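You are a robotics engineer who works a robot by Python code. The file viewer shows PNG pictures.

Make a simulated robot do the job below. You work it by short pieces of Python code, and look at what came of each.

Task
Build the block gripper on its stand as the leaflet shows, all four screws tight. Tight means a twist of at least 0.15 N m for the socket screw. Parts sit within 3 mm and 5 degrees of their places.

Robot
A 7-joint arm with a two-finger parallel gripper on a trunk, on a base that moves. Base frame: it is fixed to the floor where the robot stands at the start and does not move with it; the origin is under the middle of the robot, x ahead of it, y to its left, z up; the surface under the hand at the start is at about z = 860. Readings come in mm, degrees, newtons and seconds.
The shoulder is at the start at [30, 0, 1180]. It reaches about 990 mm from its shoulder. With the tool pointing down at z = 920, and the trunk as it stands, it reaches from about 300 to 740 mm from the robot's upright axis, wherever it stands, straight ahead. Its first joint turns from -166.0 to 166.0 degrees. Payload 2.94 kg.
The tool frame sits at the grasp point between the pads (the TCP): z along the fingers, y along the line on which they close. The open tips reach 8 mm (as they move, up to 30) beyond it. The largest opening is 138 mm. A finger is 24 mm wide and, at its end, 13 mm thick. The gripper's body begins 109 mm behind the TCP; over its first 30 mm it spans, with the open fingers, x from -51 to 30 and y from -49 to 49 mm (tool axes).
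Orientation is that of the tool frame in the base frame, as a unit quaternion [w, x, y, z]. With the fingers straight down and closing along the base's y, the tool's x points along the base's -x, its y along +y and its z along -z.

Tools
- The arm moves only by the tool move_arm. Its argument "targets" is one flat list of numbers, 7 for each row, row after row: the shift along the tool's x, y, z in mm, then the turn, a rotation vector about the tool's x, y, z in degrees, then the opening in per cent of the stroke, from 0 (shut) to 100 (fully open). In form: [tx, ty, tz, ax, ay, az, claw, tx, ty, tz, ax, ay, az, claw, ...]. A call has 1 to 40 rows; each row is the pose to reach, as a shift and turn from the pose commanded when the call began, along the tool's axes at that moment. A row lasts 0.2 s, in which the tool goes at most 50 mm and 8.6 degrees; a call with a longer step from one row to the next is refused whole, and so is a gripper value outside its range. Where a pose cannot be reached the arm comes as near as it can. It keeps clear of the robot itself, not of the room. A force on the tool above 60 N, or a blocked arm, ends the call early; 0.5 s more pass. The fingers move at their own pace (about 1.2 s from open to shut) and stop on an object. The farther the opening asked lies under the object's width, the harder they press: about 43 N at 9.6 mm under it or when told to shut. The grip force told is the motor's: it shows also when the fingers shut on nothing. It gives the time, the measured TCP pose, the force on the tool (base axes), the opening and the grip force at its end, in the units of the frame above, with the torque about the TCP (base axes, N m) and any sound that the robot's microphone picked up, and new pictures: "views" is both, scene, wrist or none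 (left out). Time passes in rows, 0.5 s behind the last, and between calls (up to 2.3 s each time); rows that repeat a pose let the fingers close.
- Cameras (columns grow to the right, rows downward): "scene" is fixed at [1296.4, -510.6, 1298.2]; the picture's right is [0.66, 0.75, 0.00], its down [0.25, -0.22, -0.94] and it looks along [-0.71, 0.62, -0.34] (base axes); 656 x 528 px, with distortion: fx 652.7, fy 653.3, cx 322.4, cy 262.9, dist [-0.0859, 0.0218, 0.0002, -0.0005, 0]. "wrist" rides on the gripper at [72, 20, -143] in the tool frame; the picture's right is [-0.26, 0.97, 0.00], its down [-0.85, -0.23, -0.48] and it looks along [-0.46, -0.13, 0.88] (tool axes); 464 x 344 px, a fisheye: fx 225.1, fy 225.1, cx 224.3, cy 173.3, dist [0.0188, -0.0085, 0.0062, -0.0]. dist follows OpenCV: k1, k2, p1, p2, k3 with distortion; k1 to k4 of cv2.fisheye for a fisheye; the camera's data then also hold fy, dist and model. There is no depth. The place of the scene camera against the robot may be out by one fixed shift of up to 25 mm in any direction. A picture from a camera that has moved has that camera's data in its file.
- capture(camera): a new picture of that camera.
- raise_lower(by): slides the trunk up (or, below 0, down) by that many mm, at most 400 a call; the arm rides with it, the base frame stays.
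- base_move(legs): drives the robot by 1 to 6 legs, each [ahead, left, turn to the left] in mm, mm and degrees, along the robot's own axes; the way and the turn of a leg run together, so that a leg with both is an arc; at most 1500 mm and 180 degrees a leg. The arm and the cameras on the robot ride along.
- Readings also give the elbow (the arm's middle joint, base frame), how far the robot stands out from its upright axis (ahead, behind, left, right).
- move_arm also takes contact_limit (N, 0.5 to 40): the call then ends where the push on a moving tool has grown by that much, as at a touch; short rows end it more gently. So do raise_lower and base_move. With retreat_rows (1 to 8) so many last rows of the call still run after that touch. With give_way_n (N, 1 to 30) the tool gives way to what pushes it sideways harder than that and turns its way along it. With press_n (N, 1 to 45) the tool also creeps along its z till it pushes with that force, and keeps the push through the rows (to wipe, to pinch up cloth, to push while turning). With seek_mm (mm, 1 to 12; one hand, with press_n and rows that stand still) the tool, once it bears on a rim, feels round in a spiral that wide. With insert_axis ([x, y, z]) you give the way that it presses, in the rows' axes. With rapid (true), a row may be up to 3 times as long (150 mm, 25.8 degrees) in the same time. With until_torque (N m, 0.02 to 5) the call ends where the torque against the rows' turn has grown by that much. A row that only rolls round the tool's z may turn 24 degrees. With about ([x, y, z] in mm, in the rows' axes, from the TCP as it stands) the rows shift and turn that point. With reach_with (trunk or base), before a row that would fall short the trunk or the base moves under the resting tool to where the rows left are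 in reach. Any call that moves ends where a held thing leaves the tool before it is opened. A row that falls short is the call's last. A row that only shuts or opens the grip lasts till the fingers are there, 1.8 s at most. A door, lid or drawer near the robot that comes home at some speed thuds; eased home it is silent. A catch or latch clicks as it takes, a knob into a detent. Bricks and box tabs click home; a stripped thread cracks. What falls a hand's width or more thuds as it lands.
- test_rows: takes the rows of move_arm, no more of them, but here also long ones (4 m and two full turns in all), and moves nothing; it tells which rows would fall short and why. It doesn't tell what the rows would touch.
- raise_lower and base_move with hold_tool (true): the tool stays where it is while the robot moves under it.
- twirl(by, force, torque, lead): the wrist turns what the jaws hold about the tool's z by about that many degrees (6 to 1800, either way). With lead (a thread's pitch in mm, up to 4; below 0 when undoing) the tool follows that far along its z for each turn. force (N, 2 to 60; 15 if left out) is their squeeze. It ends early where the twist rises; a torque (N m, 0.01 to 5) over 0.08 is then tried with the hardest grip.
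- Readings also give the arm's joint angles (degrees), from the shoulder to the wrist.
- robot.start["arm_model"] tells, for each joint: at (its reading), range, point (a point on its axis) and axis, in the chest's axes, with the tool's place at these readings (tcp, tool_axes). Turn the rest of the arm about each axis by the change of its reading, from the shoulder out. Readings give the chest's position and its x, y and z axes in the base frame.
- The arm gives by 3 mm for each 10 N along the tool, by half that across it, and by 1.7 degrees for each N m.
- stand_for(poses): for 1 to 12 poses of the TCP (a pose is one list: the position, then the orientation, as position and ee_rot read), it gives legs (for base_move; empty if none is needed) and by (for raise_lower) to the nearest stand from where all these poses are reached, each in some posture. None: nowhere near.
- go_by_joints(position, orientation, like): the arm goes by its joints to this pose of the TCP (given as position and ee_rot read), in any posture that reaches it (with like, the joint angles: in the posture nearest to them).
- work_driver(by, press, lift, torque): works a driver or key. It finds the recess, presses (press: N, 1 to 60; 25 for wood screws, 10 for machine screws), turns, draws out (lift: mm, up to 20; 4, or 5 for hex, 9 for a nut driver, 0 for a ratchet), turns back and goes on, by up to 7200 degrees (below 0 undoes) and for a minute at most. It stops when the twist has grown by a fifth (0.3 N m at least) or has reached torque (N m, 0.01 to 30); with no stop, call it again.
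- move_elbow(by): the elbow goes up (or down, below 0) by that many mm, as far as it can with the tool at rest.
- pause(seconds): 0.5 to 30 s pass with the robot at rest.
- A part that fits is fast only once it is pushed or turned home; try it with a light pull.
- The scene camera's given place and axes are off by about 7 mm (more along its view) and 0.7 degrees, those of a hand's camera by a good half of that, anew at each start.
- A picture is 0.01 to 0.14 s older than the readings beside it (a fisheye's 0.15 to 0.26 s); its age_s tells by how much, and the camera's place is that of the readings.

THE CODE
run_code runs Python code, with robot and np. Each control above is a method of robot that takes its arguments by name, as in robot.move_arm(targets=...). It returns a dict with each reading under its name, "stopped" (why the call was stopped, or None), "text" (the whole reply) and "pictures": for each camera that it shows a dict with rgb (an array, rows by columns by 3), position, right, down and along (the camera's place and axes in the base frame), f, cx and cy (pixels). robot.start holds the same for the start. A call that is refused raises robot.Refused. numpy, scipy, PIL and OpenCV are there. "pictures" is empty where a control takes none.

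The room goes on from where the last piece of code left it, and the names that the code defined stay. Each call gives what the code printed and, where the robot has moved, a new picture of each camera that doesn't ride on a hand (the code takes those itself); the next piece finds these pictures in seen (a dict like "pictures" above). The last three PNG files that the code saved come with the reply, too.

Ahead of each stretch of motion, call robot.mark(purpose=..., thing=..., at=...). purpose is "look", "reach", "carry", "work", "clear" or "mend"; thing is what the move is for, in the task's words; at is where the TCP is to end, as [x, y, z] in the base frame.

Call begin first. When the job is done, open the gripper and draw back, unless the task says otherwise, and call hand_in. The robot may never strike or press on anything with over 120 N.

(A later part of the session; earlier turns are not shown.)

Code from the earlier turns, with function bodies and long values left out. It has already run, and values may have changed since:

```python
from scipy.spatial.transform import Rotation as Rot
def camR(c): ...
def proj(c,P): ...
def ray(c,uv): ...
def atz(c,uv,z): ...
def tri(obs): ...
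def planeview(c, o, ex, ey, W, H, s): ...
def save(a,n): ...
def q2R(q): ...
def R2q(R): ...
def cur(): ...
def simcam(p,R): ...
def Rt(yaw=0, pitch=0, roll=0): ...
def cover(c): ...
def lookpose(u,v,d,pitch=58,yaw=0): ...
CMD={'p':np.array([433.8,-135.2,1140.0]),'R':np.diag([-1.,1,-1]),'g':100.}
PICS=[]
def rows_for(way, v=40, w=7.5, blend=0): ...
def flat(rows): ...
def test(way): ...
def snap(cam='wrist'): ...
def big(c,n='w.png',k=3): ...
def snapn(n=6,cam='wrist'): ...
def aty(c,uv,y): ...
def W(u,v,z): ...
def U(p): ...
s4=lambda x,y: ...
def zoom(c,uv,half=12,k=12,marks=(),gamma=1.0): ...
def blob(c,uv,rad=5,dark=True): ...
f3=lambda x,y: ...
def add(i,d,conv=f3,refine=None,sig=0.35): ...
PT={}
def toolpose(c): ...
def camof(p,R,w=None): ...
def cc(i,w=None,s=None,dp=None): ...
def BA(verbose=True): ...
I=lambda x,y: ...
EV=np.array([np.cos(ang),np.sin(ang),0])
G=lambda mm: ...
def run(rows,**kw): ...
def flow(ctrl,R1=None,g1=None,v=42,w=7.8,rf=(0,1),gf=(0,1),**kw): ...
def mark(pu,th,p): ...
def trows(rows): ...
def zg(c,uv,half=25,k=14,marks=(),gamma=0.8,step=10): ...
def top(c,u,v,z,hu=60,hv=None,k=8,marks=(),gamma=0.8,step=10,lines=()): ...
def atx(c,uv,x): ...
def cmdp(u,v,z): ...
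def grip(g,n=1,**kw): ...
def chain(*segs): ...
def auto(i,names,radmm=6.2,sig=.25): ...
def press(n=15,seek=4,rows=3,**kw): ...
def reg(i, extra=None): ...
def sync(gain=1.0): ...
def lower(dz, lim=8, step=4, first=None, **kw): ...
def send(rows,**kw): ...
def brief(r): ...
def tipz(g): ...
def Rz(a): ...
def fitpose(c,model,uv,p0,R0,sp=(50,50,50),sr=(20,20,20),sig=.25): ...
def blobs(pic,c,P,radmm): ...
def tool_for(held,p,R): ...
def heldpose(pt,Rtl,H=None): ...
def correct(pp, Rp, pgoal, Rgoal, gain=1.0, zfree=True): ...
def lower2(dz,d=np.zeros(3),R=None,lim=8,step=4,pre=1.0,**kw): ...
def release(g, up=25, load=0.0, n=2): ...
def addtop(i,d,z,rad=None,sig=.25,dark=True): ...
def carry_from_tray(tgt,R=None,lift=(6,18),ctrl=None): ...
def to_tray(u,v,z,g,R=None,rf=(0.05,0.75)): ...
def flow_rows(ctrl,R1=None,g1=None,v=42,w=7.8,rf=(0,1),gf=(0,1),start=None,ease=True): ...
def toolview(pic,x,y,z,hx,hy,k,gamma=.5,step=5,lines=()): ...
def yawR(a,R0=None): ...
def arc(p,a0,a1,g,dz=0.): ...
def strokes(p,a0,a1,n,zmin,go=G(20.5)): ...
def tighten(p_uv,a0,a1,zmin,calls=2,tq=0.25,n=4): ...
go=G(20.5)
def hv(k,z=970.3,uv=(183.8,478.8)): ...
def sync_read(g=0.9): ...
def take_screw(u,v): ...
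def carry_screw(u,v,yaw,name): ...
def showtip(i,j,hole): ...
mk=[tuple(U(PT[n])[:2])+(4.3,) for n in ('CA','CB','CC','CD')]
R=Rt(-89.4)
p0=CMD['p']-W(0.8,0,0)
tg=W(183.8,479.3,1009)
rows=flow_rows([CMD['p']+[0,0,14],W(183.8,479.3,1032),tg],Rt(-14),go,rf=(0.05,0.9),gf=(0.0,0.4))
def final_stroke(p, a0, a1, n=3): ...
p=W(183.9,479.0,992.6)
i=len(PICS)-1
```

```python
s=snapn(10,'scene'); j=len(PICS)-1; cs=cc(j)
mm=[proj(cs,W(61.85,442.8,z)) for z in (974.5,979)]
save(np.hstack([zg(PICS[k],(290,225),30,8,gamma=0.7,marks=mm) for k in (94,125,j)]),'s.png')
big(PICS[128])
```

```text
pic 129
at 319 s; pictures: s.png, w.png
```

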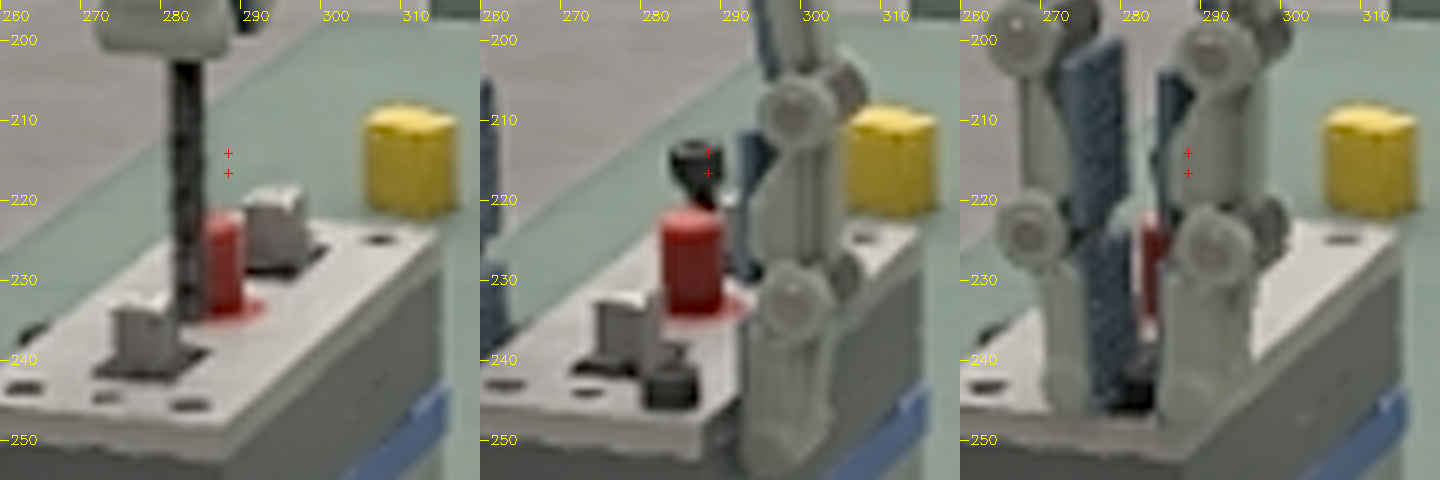

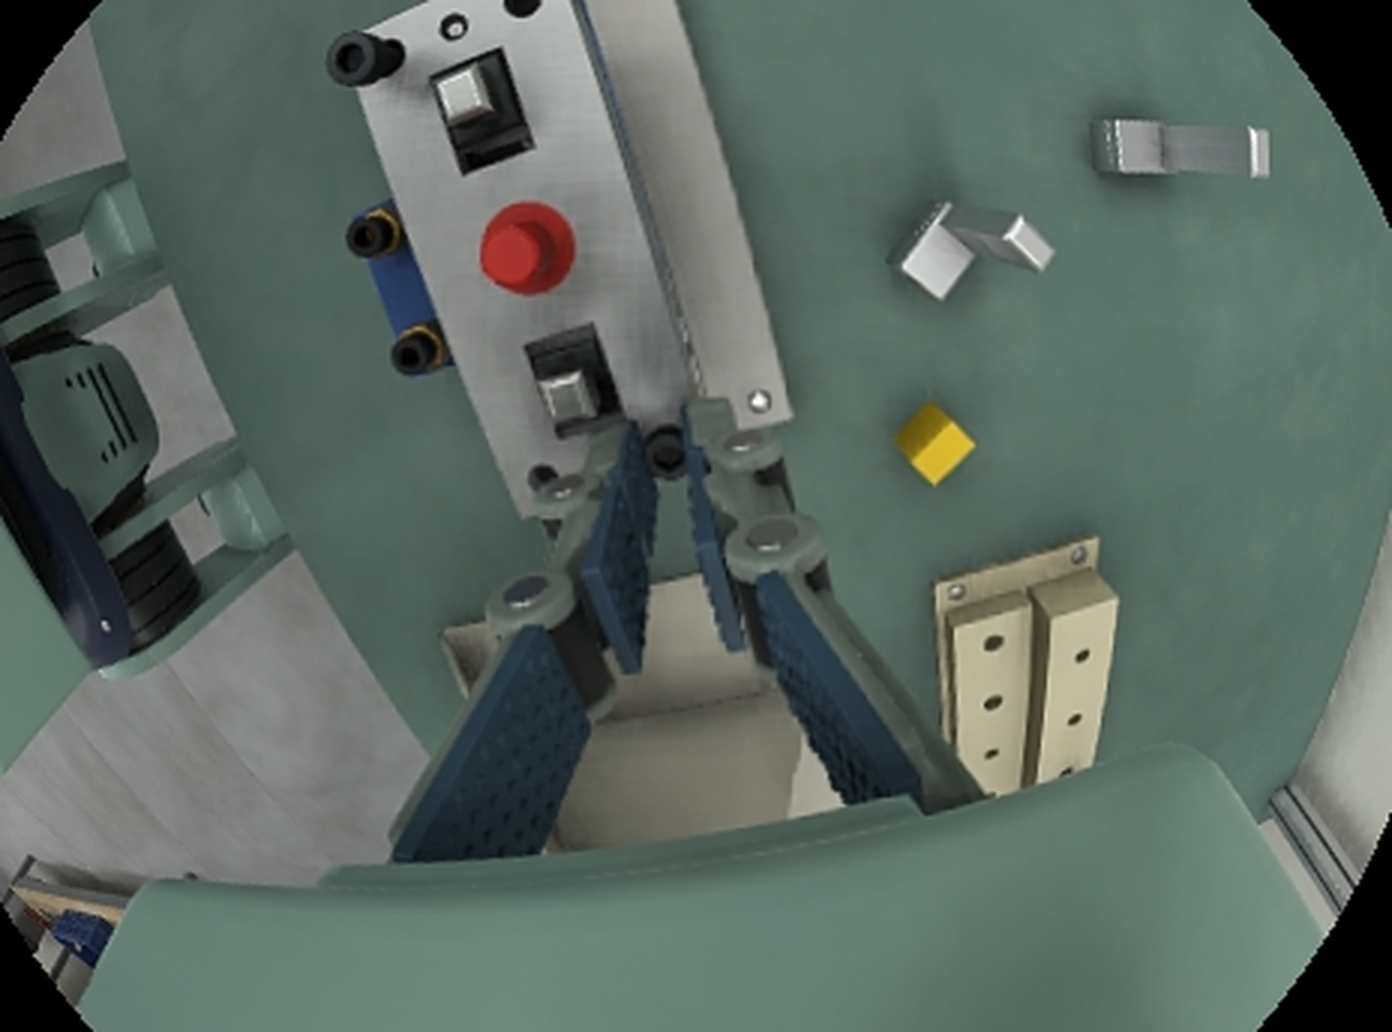

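```python
mark('reach','socket screw 2',W(61.7,442.5,1001))
r=run(release(go,24,0))
tg=W(61.7,442.4,1013)
rows=flow_rows([CMD['p']+[0,0,14],W(61.7,442.4,1040),tg],Rt(-90),G(22))
print([tuple(int(x) for x in U(x[0])) for x in rows])
r=run(rows)
c=snapn(6); i=len(PICS)-1; big(c)
save(np.hstack([top(i,62,452,979,20,30,k=12,marks=[(61.85,442.8,6.5)],step=5),top(i,62,452,962.1,20,30,k=12,marks=mk,step=5)]),'a.png')
```

```text
t 320.2 uvz [ 182.94  479.4  1016.2 ] d [-0.96  0.4  -0.4 ] dR [-0.05  0.1  -0.14] F [-0.13  0.55  0.3 ] T [-0.04  0.   -0.01] gap 20.5 0.1
    joints allow a turn about the tool's z of: [100.0, -310.0]
[(164, 473, 1025), (124, 461, 1030), (84, 449, 1027), (64, 443, 1019), (61, 442, 1013), (61, 442, 1013)]
t 321.8 uvz [  60.77  443.16 1012.1 ] d [-0.93  0.76 -0.9 ] dR [ 0.04  0.16 -0.14] F [ 0.03 -0.14 -0.6 ] T [-0.01  0.02  0.01] gap 21.2 0.2
    joints allow a turn about the tool's z of: [80.0, -280.0]
pic 130
at 322 s; pictures: scene, w.png, a.png
```

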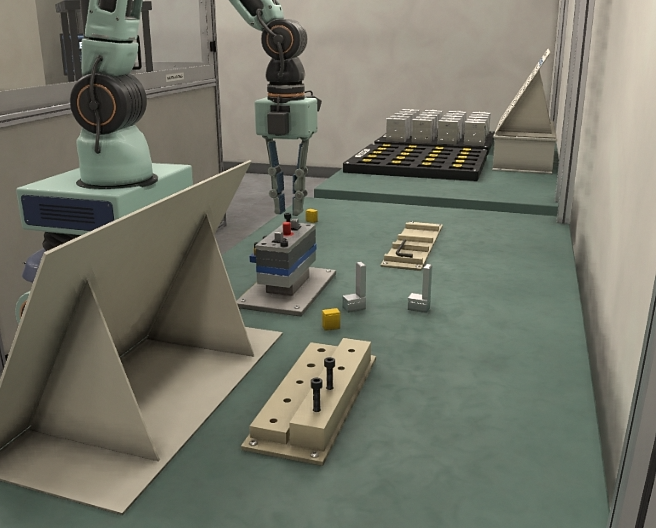

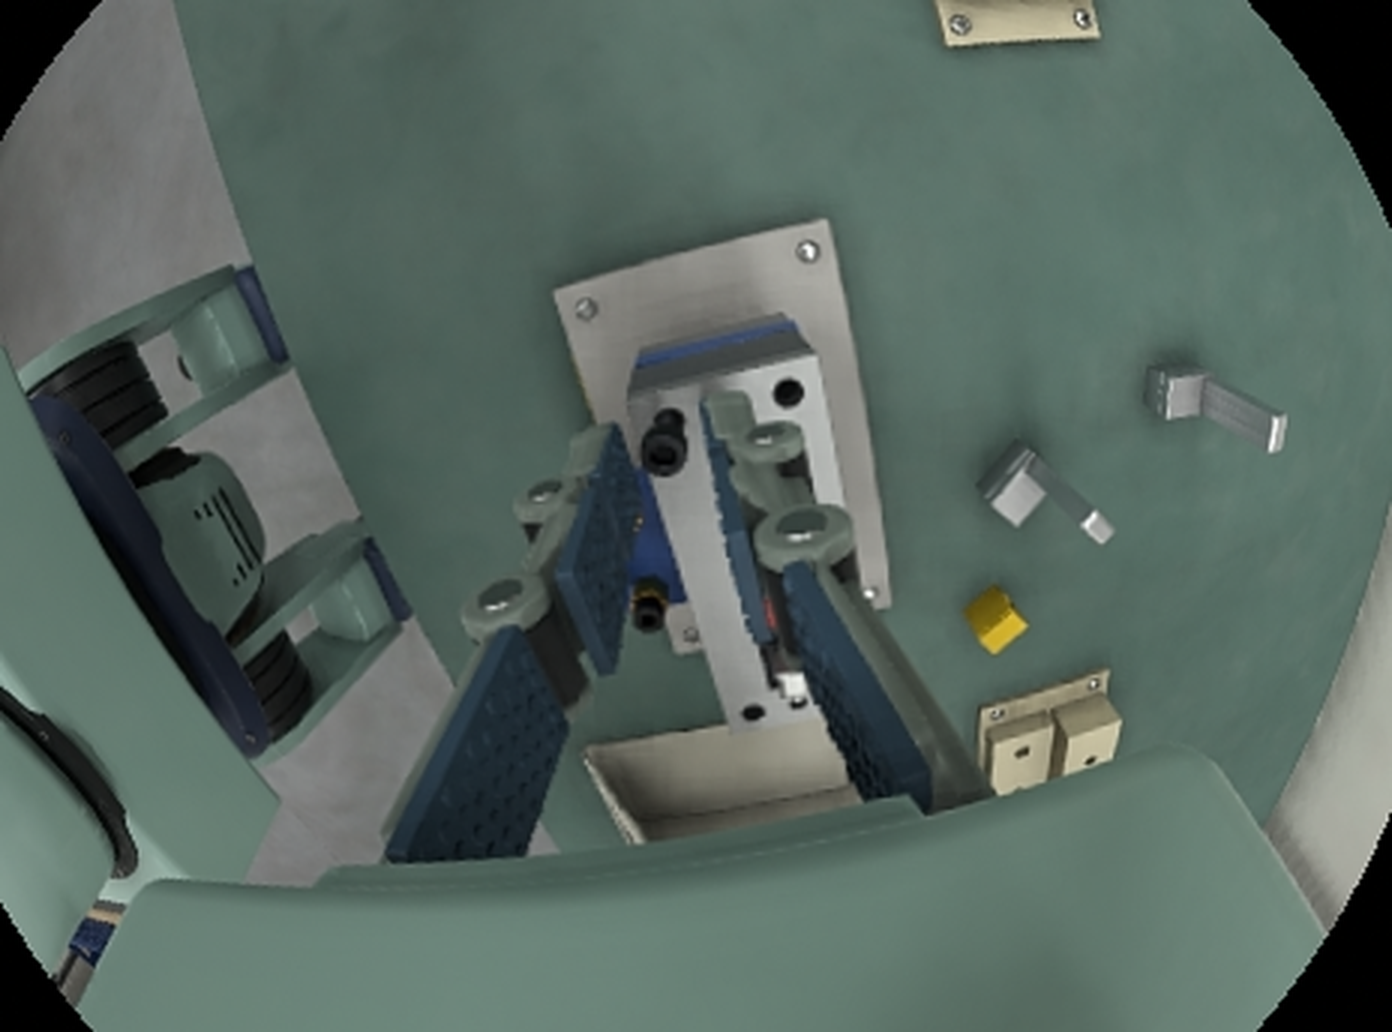

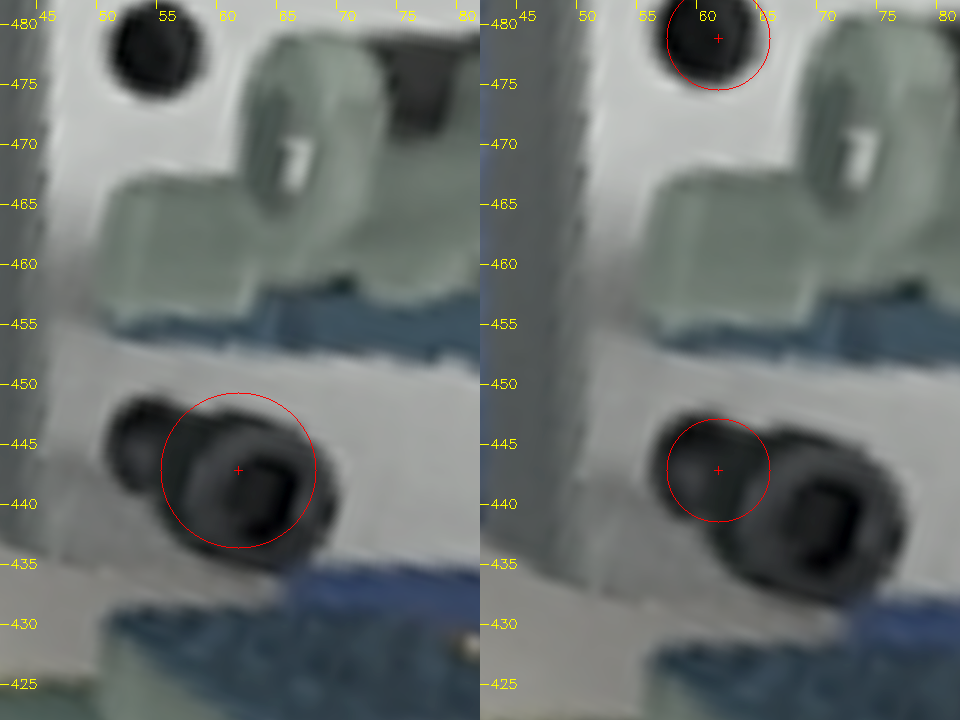

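```python
i=130
add(i,{'FL':(586,308),'BL':(807,251),'BR':(869,594),'FR':(690,634)},sig=0.4); reg(i)
sync_read(0.7)
tg=W(62.6,441.8,1000.8); R=Rt(-90)
r=run(flow_rows([tg],R,G(21),v=8,ease=False)+[(tg,R,0),(tg+[0,0,3],R,0),(tg+[0,0,3],R,0)])
c=snapn(8); i=len(PICS)-1
add(i,{n:tuple(proj(cc(i),PT[n])*3+1) for n in ()})
s=snapn(10,'scene'); j=len(PICS)-1; cs=cc(j)
p,R_=cc(i)['tool']
a=zg(PICS[i],proj(cc(i),p+R_@[0,0,35]),20,16,marks=[proj(cc(i),p+R_@[0,0,z]) for z in (22,30,p[2]-962.1)],gamma=0.5)
b=zg(PICS[j],proj(cs,p+R_@[0,0,30]),20,16,marks=[proj(cs,p+R_@[0,0,z]) for z in (22,30,40)],gamma=0.6)
save(np.hstack([a,b]),'a.png'); big(c)
```

```text
reg 130 dp [ 0.27 -0.11  0.06 -0.01 -0.01  0.04] rms 0.19 tool [  61.32  443.22 1012.74] minus cmd [-0.38  0.82 -0.26] rot [ 0.08  0.15 -0.15] rot abs [ -0.06   0.18 -90.15]
t 323.7 uvz [  63.72  442.43 1004.6 ] d [1.12 0.63 0.8 ] dR [ 0.1   0.06 -0.14] F [ 1.14  0.72 -0.7 ] T [ 0.04 -0.08  0.  ] gap 12.9 42.5
    joints allow a turn about the tool's z of: [80.0, -280.0]
pic 131
pic 132
at 324 s; pictures: scene, a.png, w.png
```

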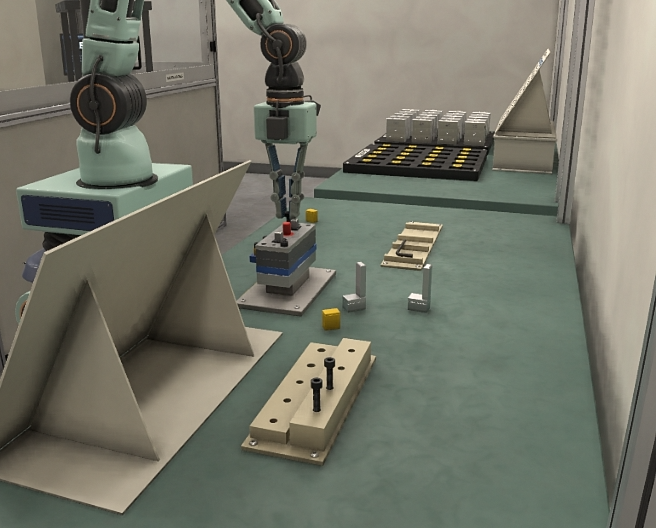

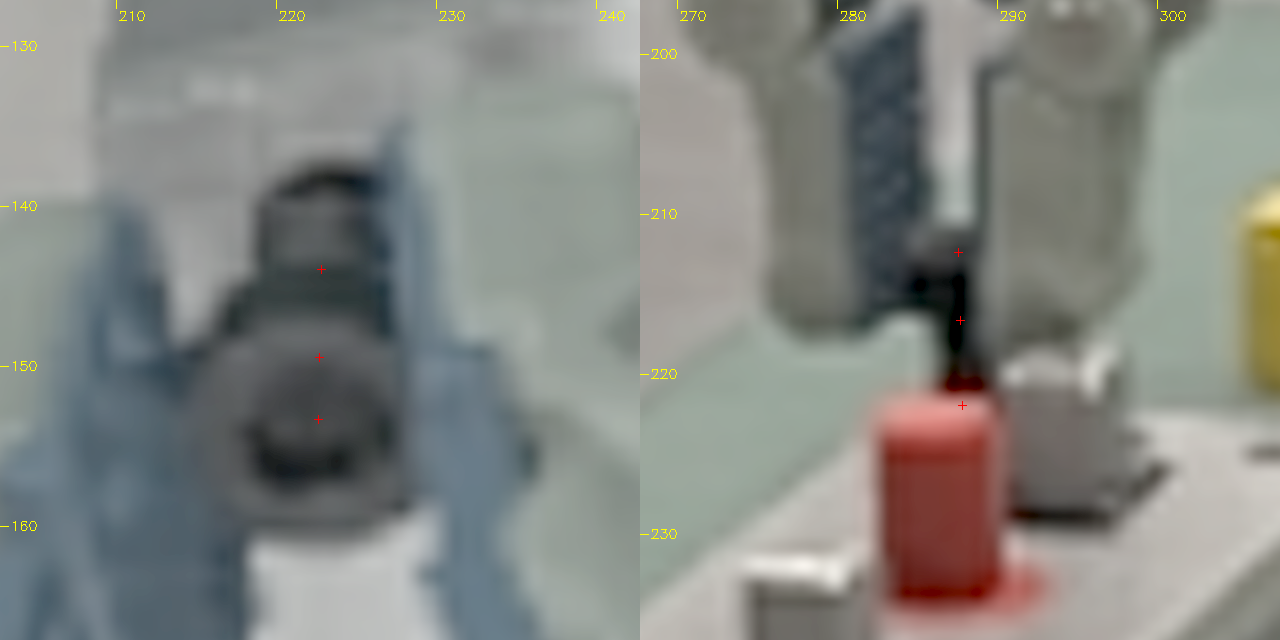

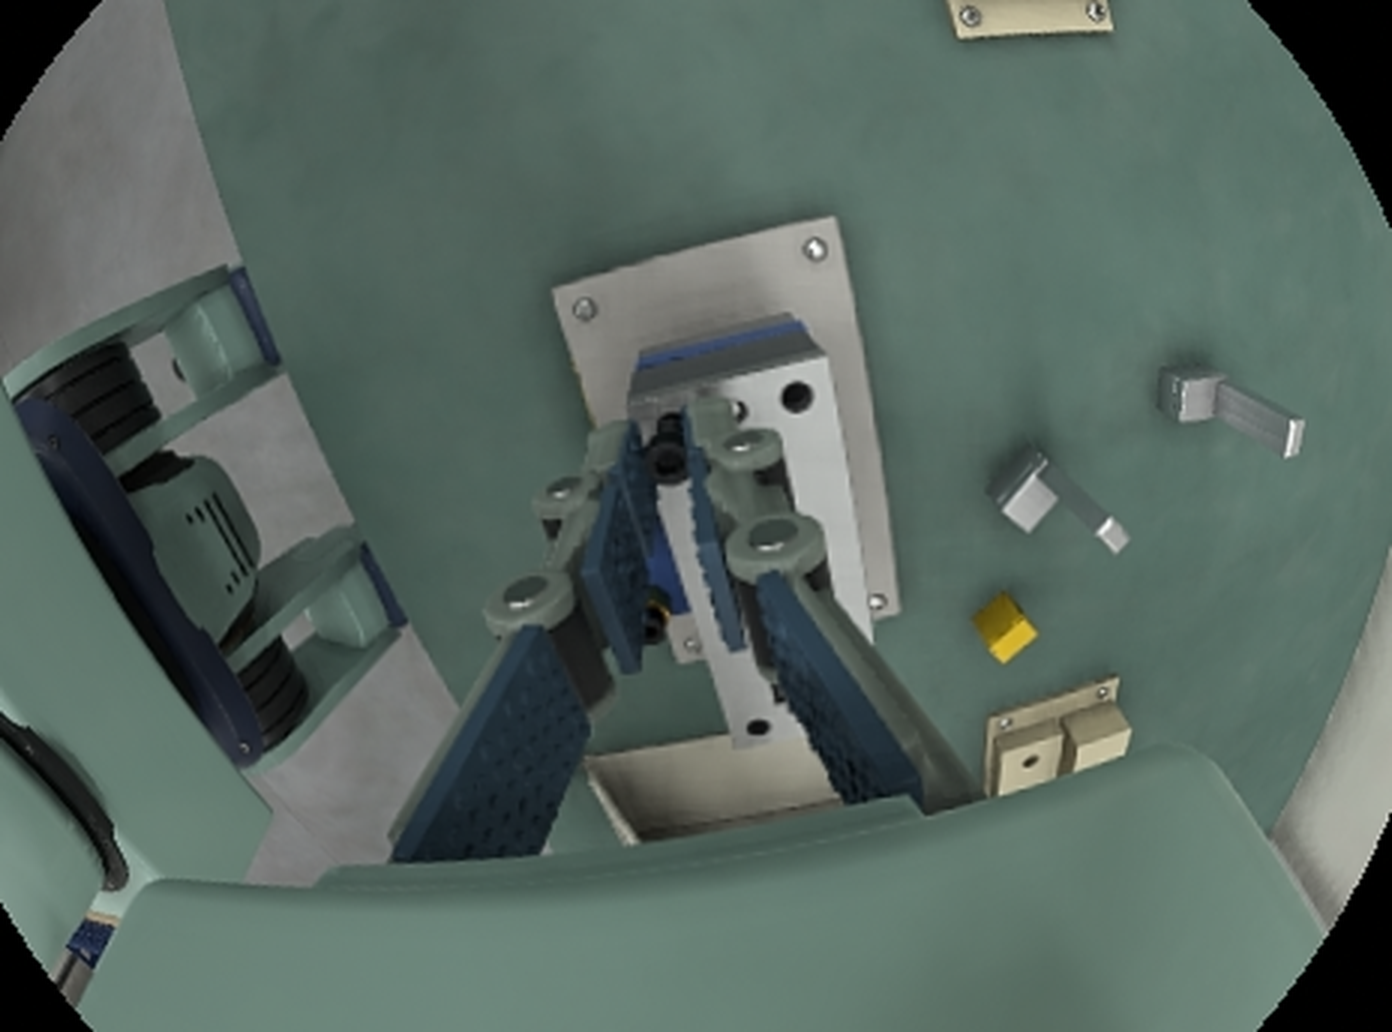

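```python
r=lower2(11,W(0.3,0.4,0),lim=5,step=2.5,pre=1)
```

```text
t 324.9 uvz [  62.45  441.68 1002.  ] d [-0.45 -0.52  0.  ] dR [ 0.14  0.21 -0.14] F [ 0.68 -0.41  0.7 ] T [-0.   -0.02  0.  ] gap 12.9 42.9
    joints allow a turn about the tool's z of: [80.0, -280.0] / stopped in row 3: the force on the tool changed by as much as was asked; the commanded pose now lies on the row's line, as far along as the tool got
at 325 s; pictures: scene
```

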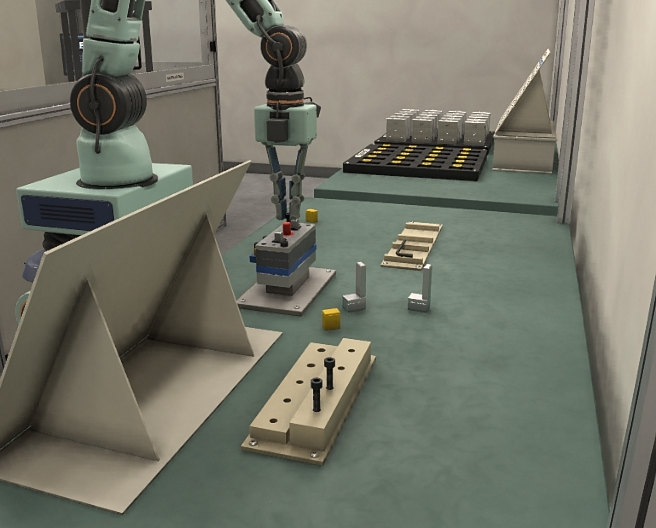

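```python
sync_read(1.0)
Rv=lambda a:Rot.from_rotvec(np.radians(a)*np.asarray(EV)).as_matrix()
p0=CMD['p'].copy(); R=Rv(-3.5)@Rt(-90); p=p0+W(-1.8,1.1,2.5)
r=send([(p0+[0,0,2.5],CMD['R'],0),(p,R,0),(p,R,0)])
pa=cur(); print('tip on tool axis',U(pa[0]+pa[1]@[0,0,87.5]))
r=lower2(10,lim=5,step=2.5,pre=1)
pa=cur(); print('tip on tool axis',U(pa[0]+pa[1]@[0,0,87.5]))
```

```text
t 325.8 uvz [  61.94  443.16 1004.4 ] d [ 1.29  0.38 -0.1 ] dR [-0.35  0.4  -0.2 ] F [-0.88 -0.29  0.5 ] T [-0.08  0.14 -0.01] gap 12.9 42.7
    joints allow a turn about the tool's z of: [70.0, -330.0]
tip on tool axis [ 66.66 442.6  917.03]
t 327.5 uvz [ 61.23 442.77 996.  ] d [ 0.59 -0.01  0.  ] dR [ 0.12  0.02 -0.03] F [-0.89 -0.51 -0.4 ] T [ 0.02 -0.02  0.02] gap 13.1 42.9
    joints allow a turn about the tool's z of: [70.0, -330.0] / stopped in row 5: the force on the tool changed by as much as was asked; the commanded pose now lies on the row's line, as far along as the tool got
tip on tool axis [ 66.55 442.95 908.66]
at 328 s; pictures: scene
```

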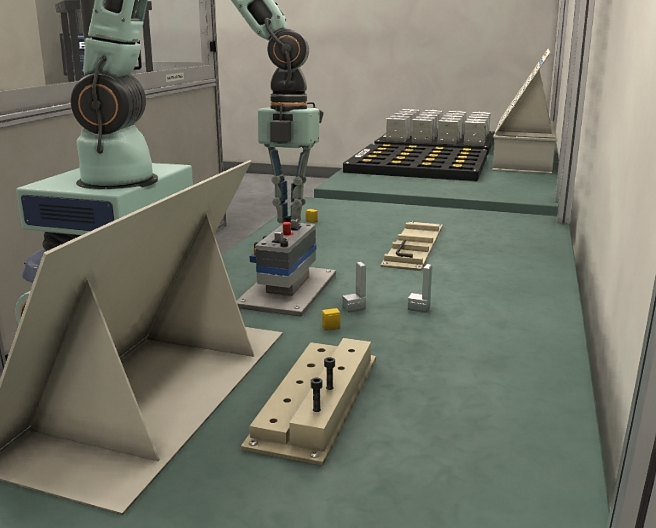

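```python
p=W(61.7,442.6,996.3)
mark('work','socket screw 2',p-[0,0,3.5])
A0,A1=-11,-89
r=send([(CMD['p'],CMD['R'],go),(p,Rt(-86),go)]+arc(p,-86,A0,go)+[(p,Rt(A0),0)])
r=send([(p,Rt(A0),0)]+[(p,Rt(a),0) for a in (-18,-32,-50,-68,-82,A1)],press_n=5)
p=CMD['p'].copy()
r=send([(p,Rt(A1),go)]+arc(p,A1,A0,go)+[(p,Rt(A0),0)]+strokes(p,A0,A1,3,992.6))
c=snapn(6); i=len(PICS)-1; big(c)
s=snapn(10,'scene'); j=len(PICS)-1; cs=cc(j)
save(zg(PICS[j],(290,225),30,12,gamma=0.7),'s.png')
```

```text
t 330.1 uvz [ 61.06 442.29 995.7 ] d [-0.64 -0.31 -0.6 ] dR [ 0.12  0.32 -0.18] F [-3.43  0.32 -0.2 ] T [-0.01  0.06  0.02] gap 13.4 43.2
    joints allow a turn about the tool's z of: [160.0, -250.0]
t 331.9 uvz [ 61.03 442.43 995.4 ] d [-0.67 -0.17  0.  ] dR [0.13 0.47 0.24] F [-2.87  1.62  4.7 ] T [-0.08  0.04 -0.01] gap 13.4 43.3
    joints allow a turn about the tool's z of: [80.0, -330.0]
t 343.4 uvz [ 61.8  443.13 994.  ] d [ 0.1   0.53 -0.59] dR [0.08 0.21 0.07] F [-3.33 -0.67  1.4 ] T [-0.03  0.02 -0.01] gap 12.8 42.7
    joints allow a turn about the tool's z of: [160.0, -250.0]
pic 133
pic 134
at 343 s; pictures: scene, w.png, s.png
```

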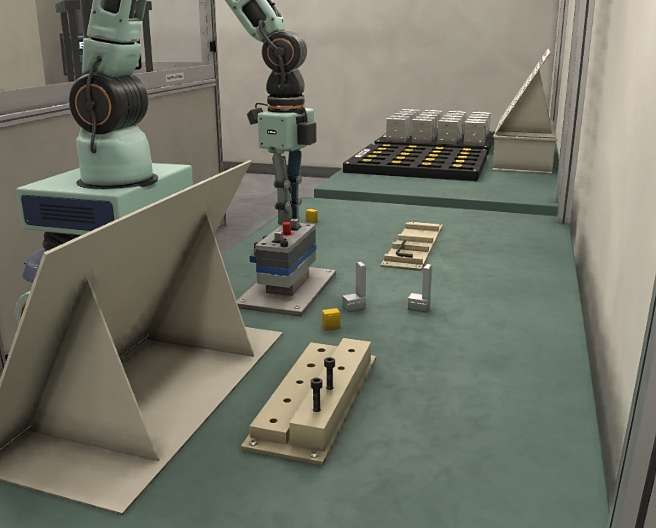

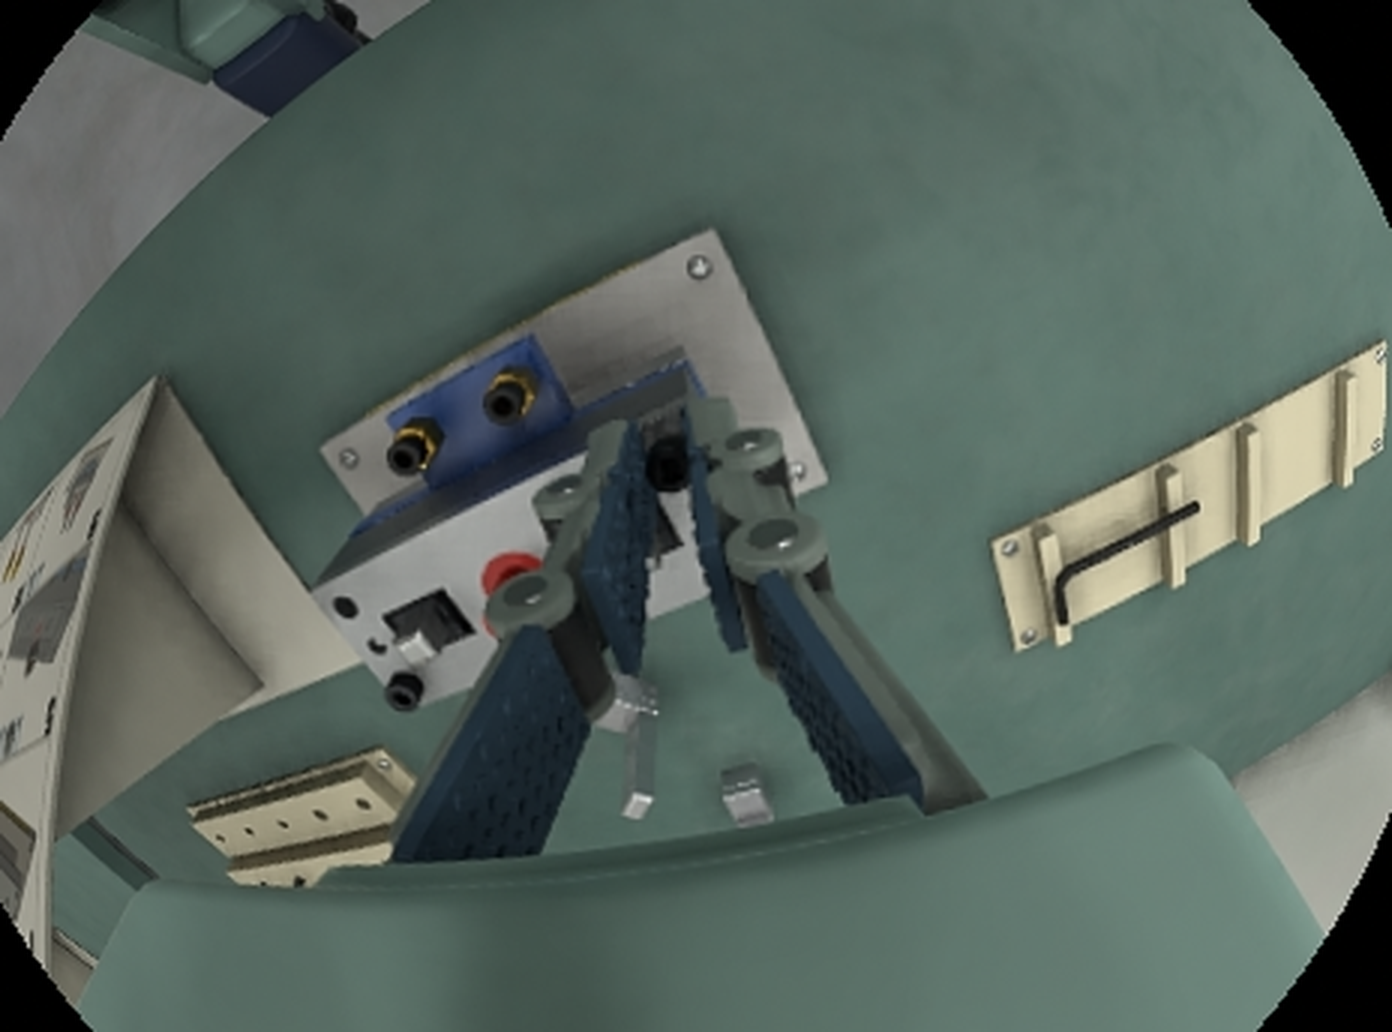

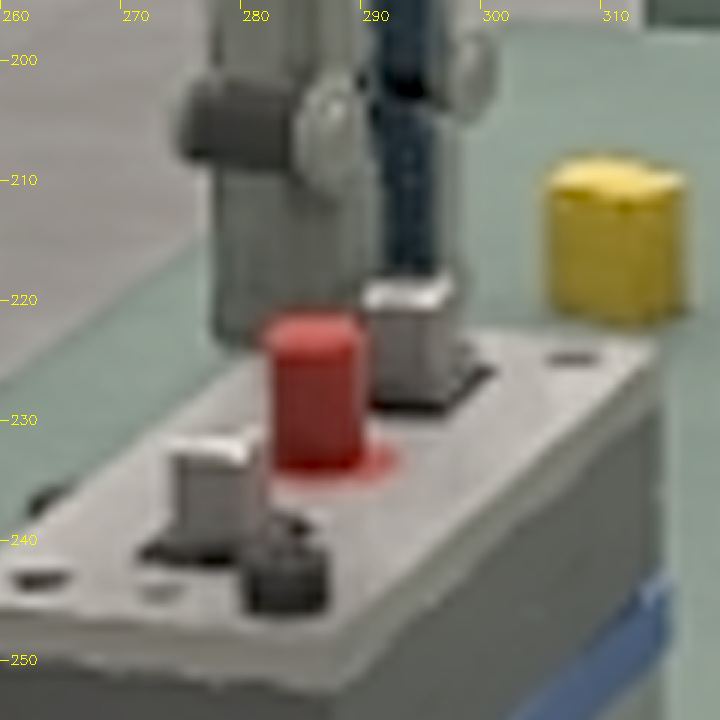

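```python
puv=(61.2,442.6)
r=tighten(puv,A0,A1,992.6,calls=2,tq=0.35)
if not r['stopped']: r=tighten(puv,A0,A1,992.6,calls=2,tq=0.19)
yaw=np.degrees(Rot.from_matrix(CMD['R']@Rt(0).T).as_rotvec())[2]; print(yaw)
c=snapn(6); i=len(PICS)-1
save(toolview(c,0,0,22.5,10,10,24,gamma=.45),'a.png')
```

```text
t 355.6 uvz [ 61.71 443.18 993.8 ] d [0.51 0.58 0.3 ] dR [-0.11  0.04 -0.29] F [-1.26 -2.86  2.3 ] T [-0.06 -0.01 -0.02] gap 13.2 42.6
    joints allow a turn about the tool's z of: [160.0, -250.0]
t 367.9 uvz [ 61.71 443.18 993.8 ] d [0.51 0.58 1.2 ] dR [0.   0.   0.07] F [-1.01 -3.6   5.8 ] T [-0.03  0.01 -0.01] gap 12.7 42.8
    joints allow a turn about the tool's z of: [160.0, -250.0]
t 380.7 uvz [ 61.59 442.78 993.8 ] d [0.39 0.18 1.2 ] dR [-0.15 -0.07  0.18] F [ 0.01 -2.11  3.8 ] T [-0.    0.07  0.01] gap 13.0 42.9
    joints allow a turn about the tool's z of: [160.0, -250.0]
t 387.1 uvz [ 61.56 442.92 993.9 ] d [0. 0. 0.] dR [0. 0. 0.] F [ 0.55 -0.45  0.8 ] T [-0.02  0.   -0.04] gap 12.8 43.4
    joints allow a turn about the tool's z of: [160.0, -250.0] / stopped in row 22: the torque grew by the amount asked; the commanded pose is now the measured one
clock: 387.1
position: [410.7, 176.9, 993.9]
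ee_rot: [-0.001, -0.154, 0.988, 0.0]
force: [-0.1, -0.7, 0.8]
torque: [-0.01, 0.02, -0.04]
finger_gap: 12.8
grip_force: 43.4
joint angles: [-2.5, 10.2, 5.0, 134.1, -1.4, 35.9, 22.1]
elbow: [232.1, 27.9, 1529.1]
joints allow a turn about the tool's z of: [160.0, -250.0]
trunk travel left (down, up): [-401.0, 53.0]
robot x, y, heading: [126.5, -45.2, 31.1]
stands out: [410.0, 283.0, 283.0, 283.0]
chest position: [126.2, -43.6, 1181.6]
chest axes: [[0.8548, 0.5189, 0.0001], [-0.5189, 0.8548, 0.0], [-0.0001, 0.0, 1.0]]
stopped in row 22: the torque grew by the amount asked; the commanded pose is now the measured one
-13.496546755887135
pic 135
at 387 s; pictures: scene, a.png
```

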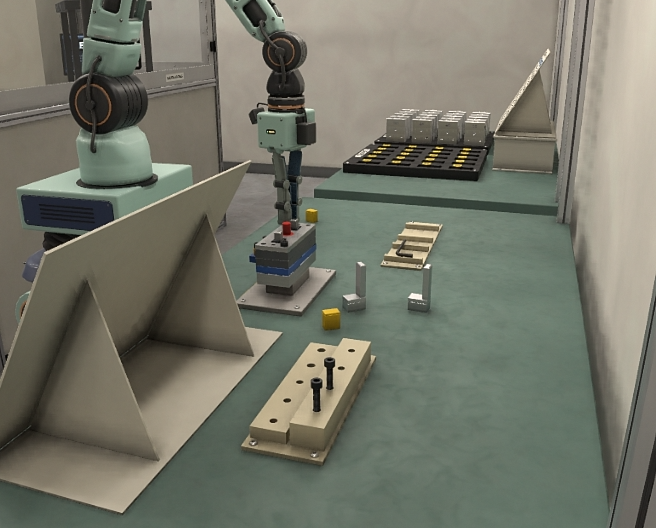

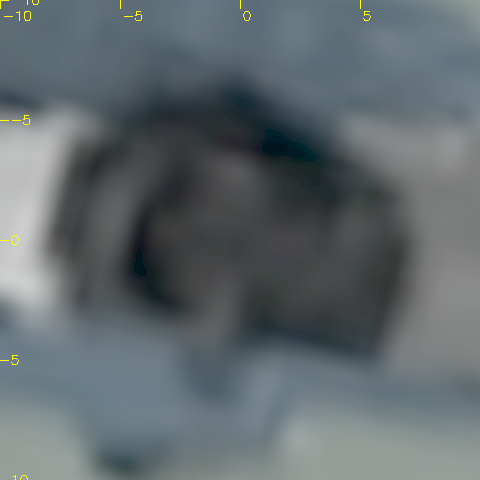

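```python
p=W(61.4,442.6,993.7)
prof=final_stroke(p,-13.5,A1,5)
```

```text
t 388.0 uvz [ 61.39 443.02 993.8 ] d [-0.01  0.42  0.1 ] dR [-0.14  0.21  0.02] F [-4.84 -0.46  0.  ] T [-0.04  0.    0.07] gap 12.8 43.0
    joints allow a turn about the tool's z of: [140.0, -270.0]
t 388.9 uvz [ 61.61 443.01 993.1 ] d [ 0.21  0.41 -0.6 ] dR [0.  0.  0.2] F [-2.78 -0.54 -2.7 ] T [0.04 0.01 0.05] gap 12.8 42.5
    joints allow a turn about the tool's z of: [130.0, -280.0]
t 389.9 uvz [ 61.49 443.2  993.1 ] d [ 0.09  0.6  -0.6 ] dR [-0.08  0.08 -0.07] F [-2.15  2.24 -3.7 ] T [-0.02  0.    0.07] gap 12.8 42.5
    joints allow a turn about the tool's z of: [110.0, -300.0]
t 390.8 uvz [ 61.34 443.52 993.1 ] d [-0.06  0.92 -0.6 ] dR [-0.07  0.09  0.02] F [-0.85  1.1  -0.7 ] T [-0.05 -0.01 -0.01] gap 12.8 43.1
    joints allow a turn about the tool's z of: [100.0, -310.0]
t 392.0 uvz [ 60.74 443.3  992.9 ] d [-0.66  0.7  -0.8 ] dR [ 0.1   0.06 -0.21] F [-1.07  2.29 -1.1 ] T [-0.05  0.02  0.04] gap 12.8 43.1
    joints allow a turn about the tool's z of: [80.0, -330.0]
[(-29, 0.07, 12.8), (-44, 0.05, 12.8), (-59, 0.07, 12.8), (-74, -0.01, 12.8), (-89, 0.04, 12.8)]
at 392 s; pictures: scene
```

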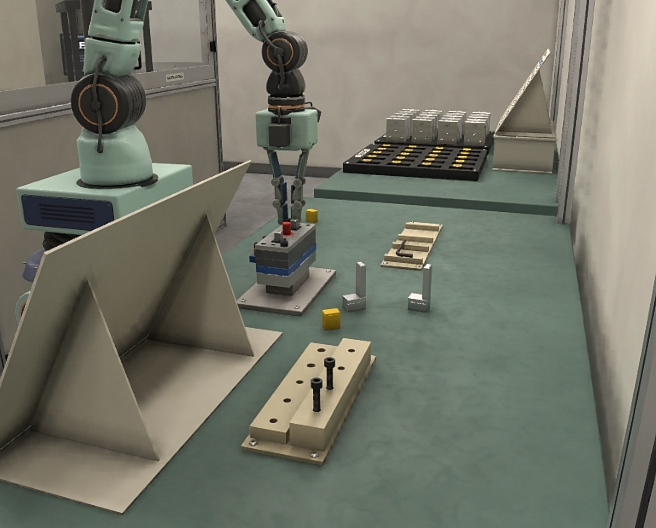

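```python
c=snapn(8); i=len(PICS)-1
s=snapn(10,'scene'); j=len(PICS)-1; cs=cc(j)
a=zg(PICS[j],(288,219),14,20,gamma=0.6,marks=[proj(cs,W(61.85,442.8,z)) for z in (970.1,974.5)],step=5)
b=top(i,62,443,962.1,14,14,k=20,marks=[(61.85,442.8,6.5)],step=5,gamma=.5)
save(np.hstack([a,b]),'a.png')
```

```text
pic 136
pic 137
at 392 s; pictures: a.png
```

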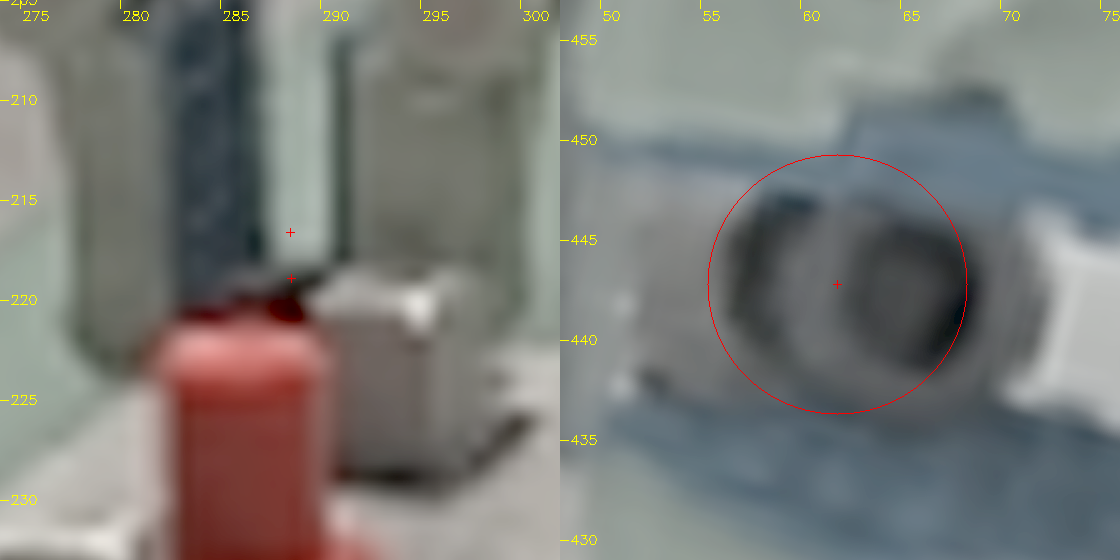

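```python
p=W(61.2,442.6,993.3)
r=send([(CMD['p'],Rt(A1),go)]+arc(p,A1,A0,go)+[(p,Rt(A0),0)]+strokes(p,A0,A1,2,993.3))
prof=final_stroke(p,A0,A1,5)
```

```text
t 399.4 uvz [ 60.58 441.88 992.4 ] d [-0.62 -0.72 -0.9 ] dR [-0.08 -0.21  0.4 ] F [ 0.8  -1.19  4.2 ] T [0.   0.02 0.01] gap 13.2 43.0
    joints allow a turn about the tool's z of: [160.0, -250.0]
t 400.5 uvz [ 60.3  442.39 992.4 ] d [-0.9  -0.21 -0.9 ] dR [-0.06 -0.1   0.2 ] F [ 0.58 -0.    3.5 ] T [0.04 0.01 0.14] gap 12.9 42.9
    joints allow a turn about the tool's z of: [200.0, -270.0]
t 401.5 uvz [ 60.52 441.21 992.4 ] d [-0.68 -1.39 -0.9 ] dR [0.   0.   0.66] F [-1.73  0.23  2.5 ] T [-0.04  0.03  0.34] gap 13.3 42.5
    joints allow a turn about the tool's z of: [130.0, -280.0]
t 402.4 uvz [ 60.34 441.67 992.4 ] d [-0.86 -0.93 -0.9 ] dR [ 0.    0.   -0.01] F [0.69 0.17 4.7 ] T [0.02 0.07 0.11] gap 13.0 42.9
    joints allow a turn about the tool's z of: [170.0, -300.0]
t 403.2 uvz [ 60.68 442.63 992.3 ] d [-0.52  0.03 -1.  ] dR [0.  0.  0.6] F [-3.04 -1.55  2.8 ] T [-0.07  0.01  0.23] gap 13.1 42.7
    joints allow a turn about the tool's z of: [100.0, -310.0]
t 404.1 uvz [ 60.62 442.91 992.2 ] d [-0.58  0.31 -1.1 ] dR [0.36 0.07 0.66] F [-2.77  2.38  4.7 ] T [0.09 0.02 0.2 ] gap 12.9 42.8
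    joints allow a turn about the tool's z of: [80.0, -330.0]
[(-27, 0.14, 12.9), (-42, 0.34, 13.3), (-58, 0.11, 13.0), (-73, 0.23, 13.1), (-89, 0.2, 12.9)]
at 404 s; pictures: scene
```

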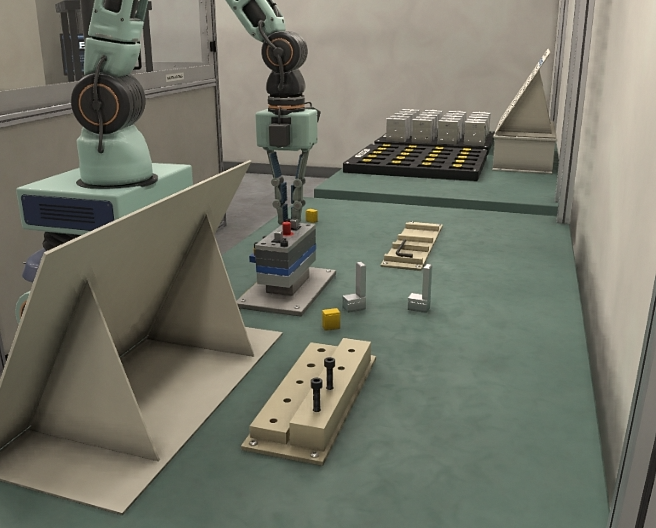

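```python
mark('clear','socket screw 2',CMD['p']+[0,0,30])
r=run(release(go,30,0))
mark('reach','socket screw 3',W(477.6,645.6,951.5))
r=to_tray(477.6,645.6,969,21)
c=snapn(); i=len(PICS)-1
p,R=cc(i)['tool']
a=top(i,477.6,645.6,930.8,16,16,k=20,marks=[(477.6,645.6,6.5),tuple(U(p)[:2])],gamma=0.45,step=5)
save(a,'a.png')
```

```text
t 405.8 uvz [  60.66  441.83 1023.7 ] d [-0.54 -0.77  0.4 ] dR [-0.1  -0.06 -0.21] F [-0.02  0.36  0.8 ] T [0.   0.02 0.  ] gap 20.3 0.0
    joints allow a turn about the tool's z of: [80.0, -270.0]
[(67, 457, 1037), (83, 483, 1044), (104, 506, 1046), (126, 527, 1046), (150, 546, 1045), (175, 563, 1044), (201, 579, 1042), (228, 593, 1040), (256, 606, 1037), (285, 616, 1034), (314, 626, 1031), (343, 634, 1027), (374, 640, 1021), (413, 646, 1013), (452, 648, 999), (471, 647, 984), (477, 646, 973), (477, 645, 969), (477, 645, 969)]
t 409.8 uvz [478.26 644.32 968.3 ] d [ 0.66 -1.28 -0.7 ] dR [ 0.    0.   -0.25] F [-0.17 -0.48 -0.2 ] T [-0.    0.01  0.04] gap 20.3 0.1
    joints allow a turn about the tool's z of: [230.0, -150.0]
pic 138
at 410 s; pictures: scene, a.png
```

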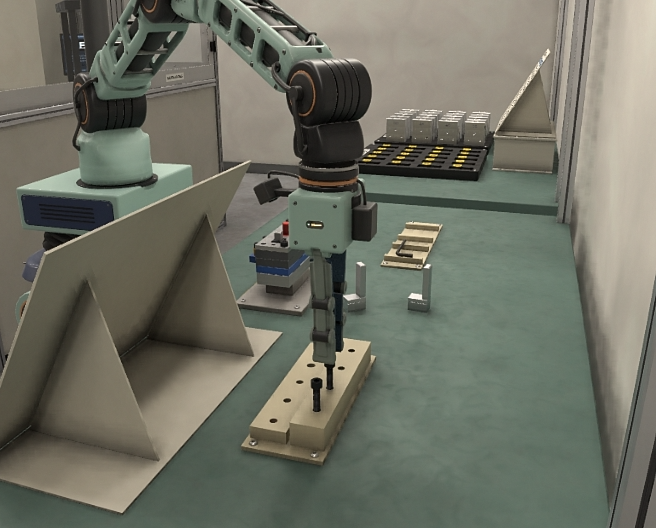

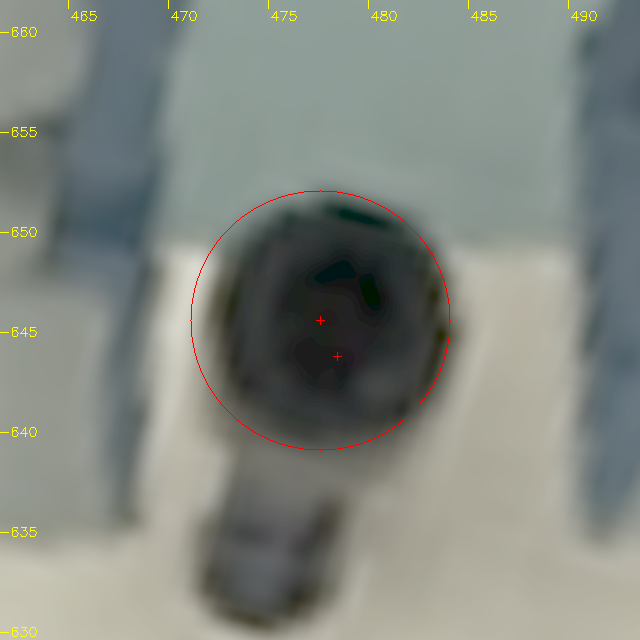

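```python
r=take_screw(478.0,645.7)
assert 12<r['finger_gap']<14
rows=carry_screw(183.5,442.7,-91,'socket screw 3')
r=run(rows)
c=snapn(8); i=len(PICS)-1; big(c)
s=snapn(8,'scene'); j=len(PICS)-1
showtip(i,j,'CA')
```

```text
t 411.4 uvz [477.98 645.19 951.7 ] d [-0.02 -0.51 -0.1 ] dR [ 0.    0.   -0.25] F [ 0.45 -0.04 -0.7 ] T [0.   0.06 0.02] gap 13.2 42.7
    mean force: [0.04, -0.19, -0.05] / joints allow a turn about the tool's z of: [230.0, -160.0]
[(478, 645, 957), (478, 645, 971), (478, 645, 991), (471, 646, 1012), (446, 647, 1037), (420, 646, 1051), (393, 643, 1062), (366, 638, 1072), (338, 630, 1080), (312, 619, 1087), (286, 605, 1093), (262, 589, 1097), (241, 569, 1100), (222, 546, 1102), (206, 521, 1101), (194, 494, 1098), (186, 466, 1088), (183, 448, 1073), (183, 443, 1062), (183, 442, 1058), (183, 442, 1058)]
t 415.8 uvz [ 182.71  442.94 1059.6 ] d [-0.79  0.24  1.6 ] dR [ 0.06 -0.1   0.2 ] F [ 0.21  1.51 -0.2 ] T [0.01 0.02 0.02] gap 13.2 42.6
    joints allow a turn about the tool's z of: [90.0, -250.0]
pic 139
pic 140
wrist [array([222.63, 153.29]), array([223.2 , 128.89]), array([223.14, 126.51])]
scene [array([261.86, 203.99]), array([263.08, 237.35]), array([263.08, 243.28])]
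at 416 s; pictures: scene, w.png, a.png
```

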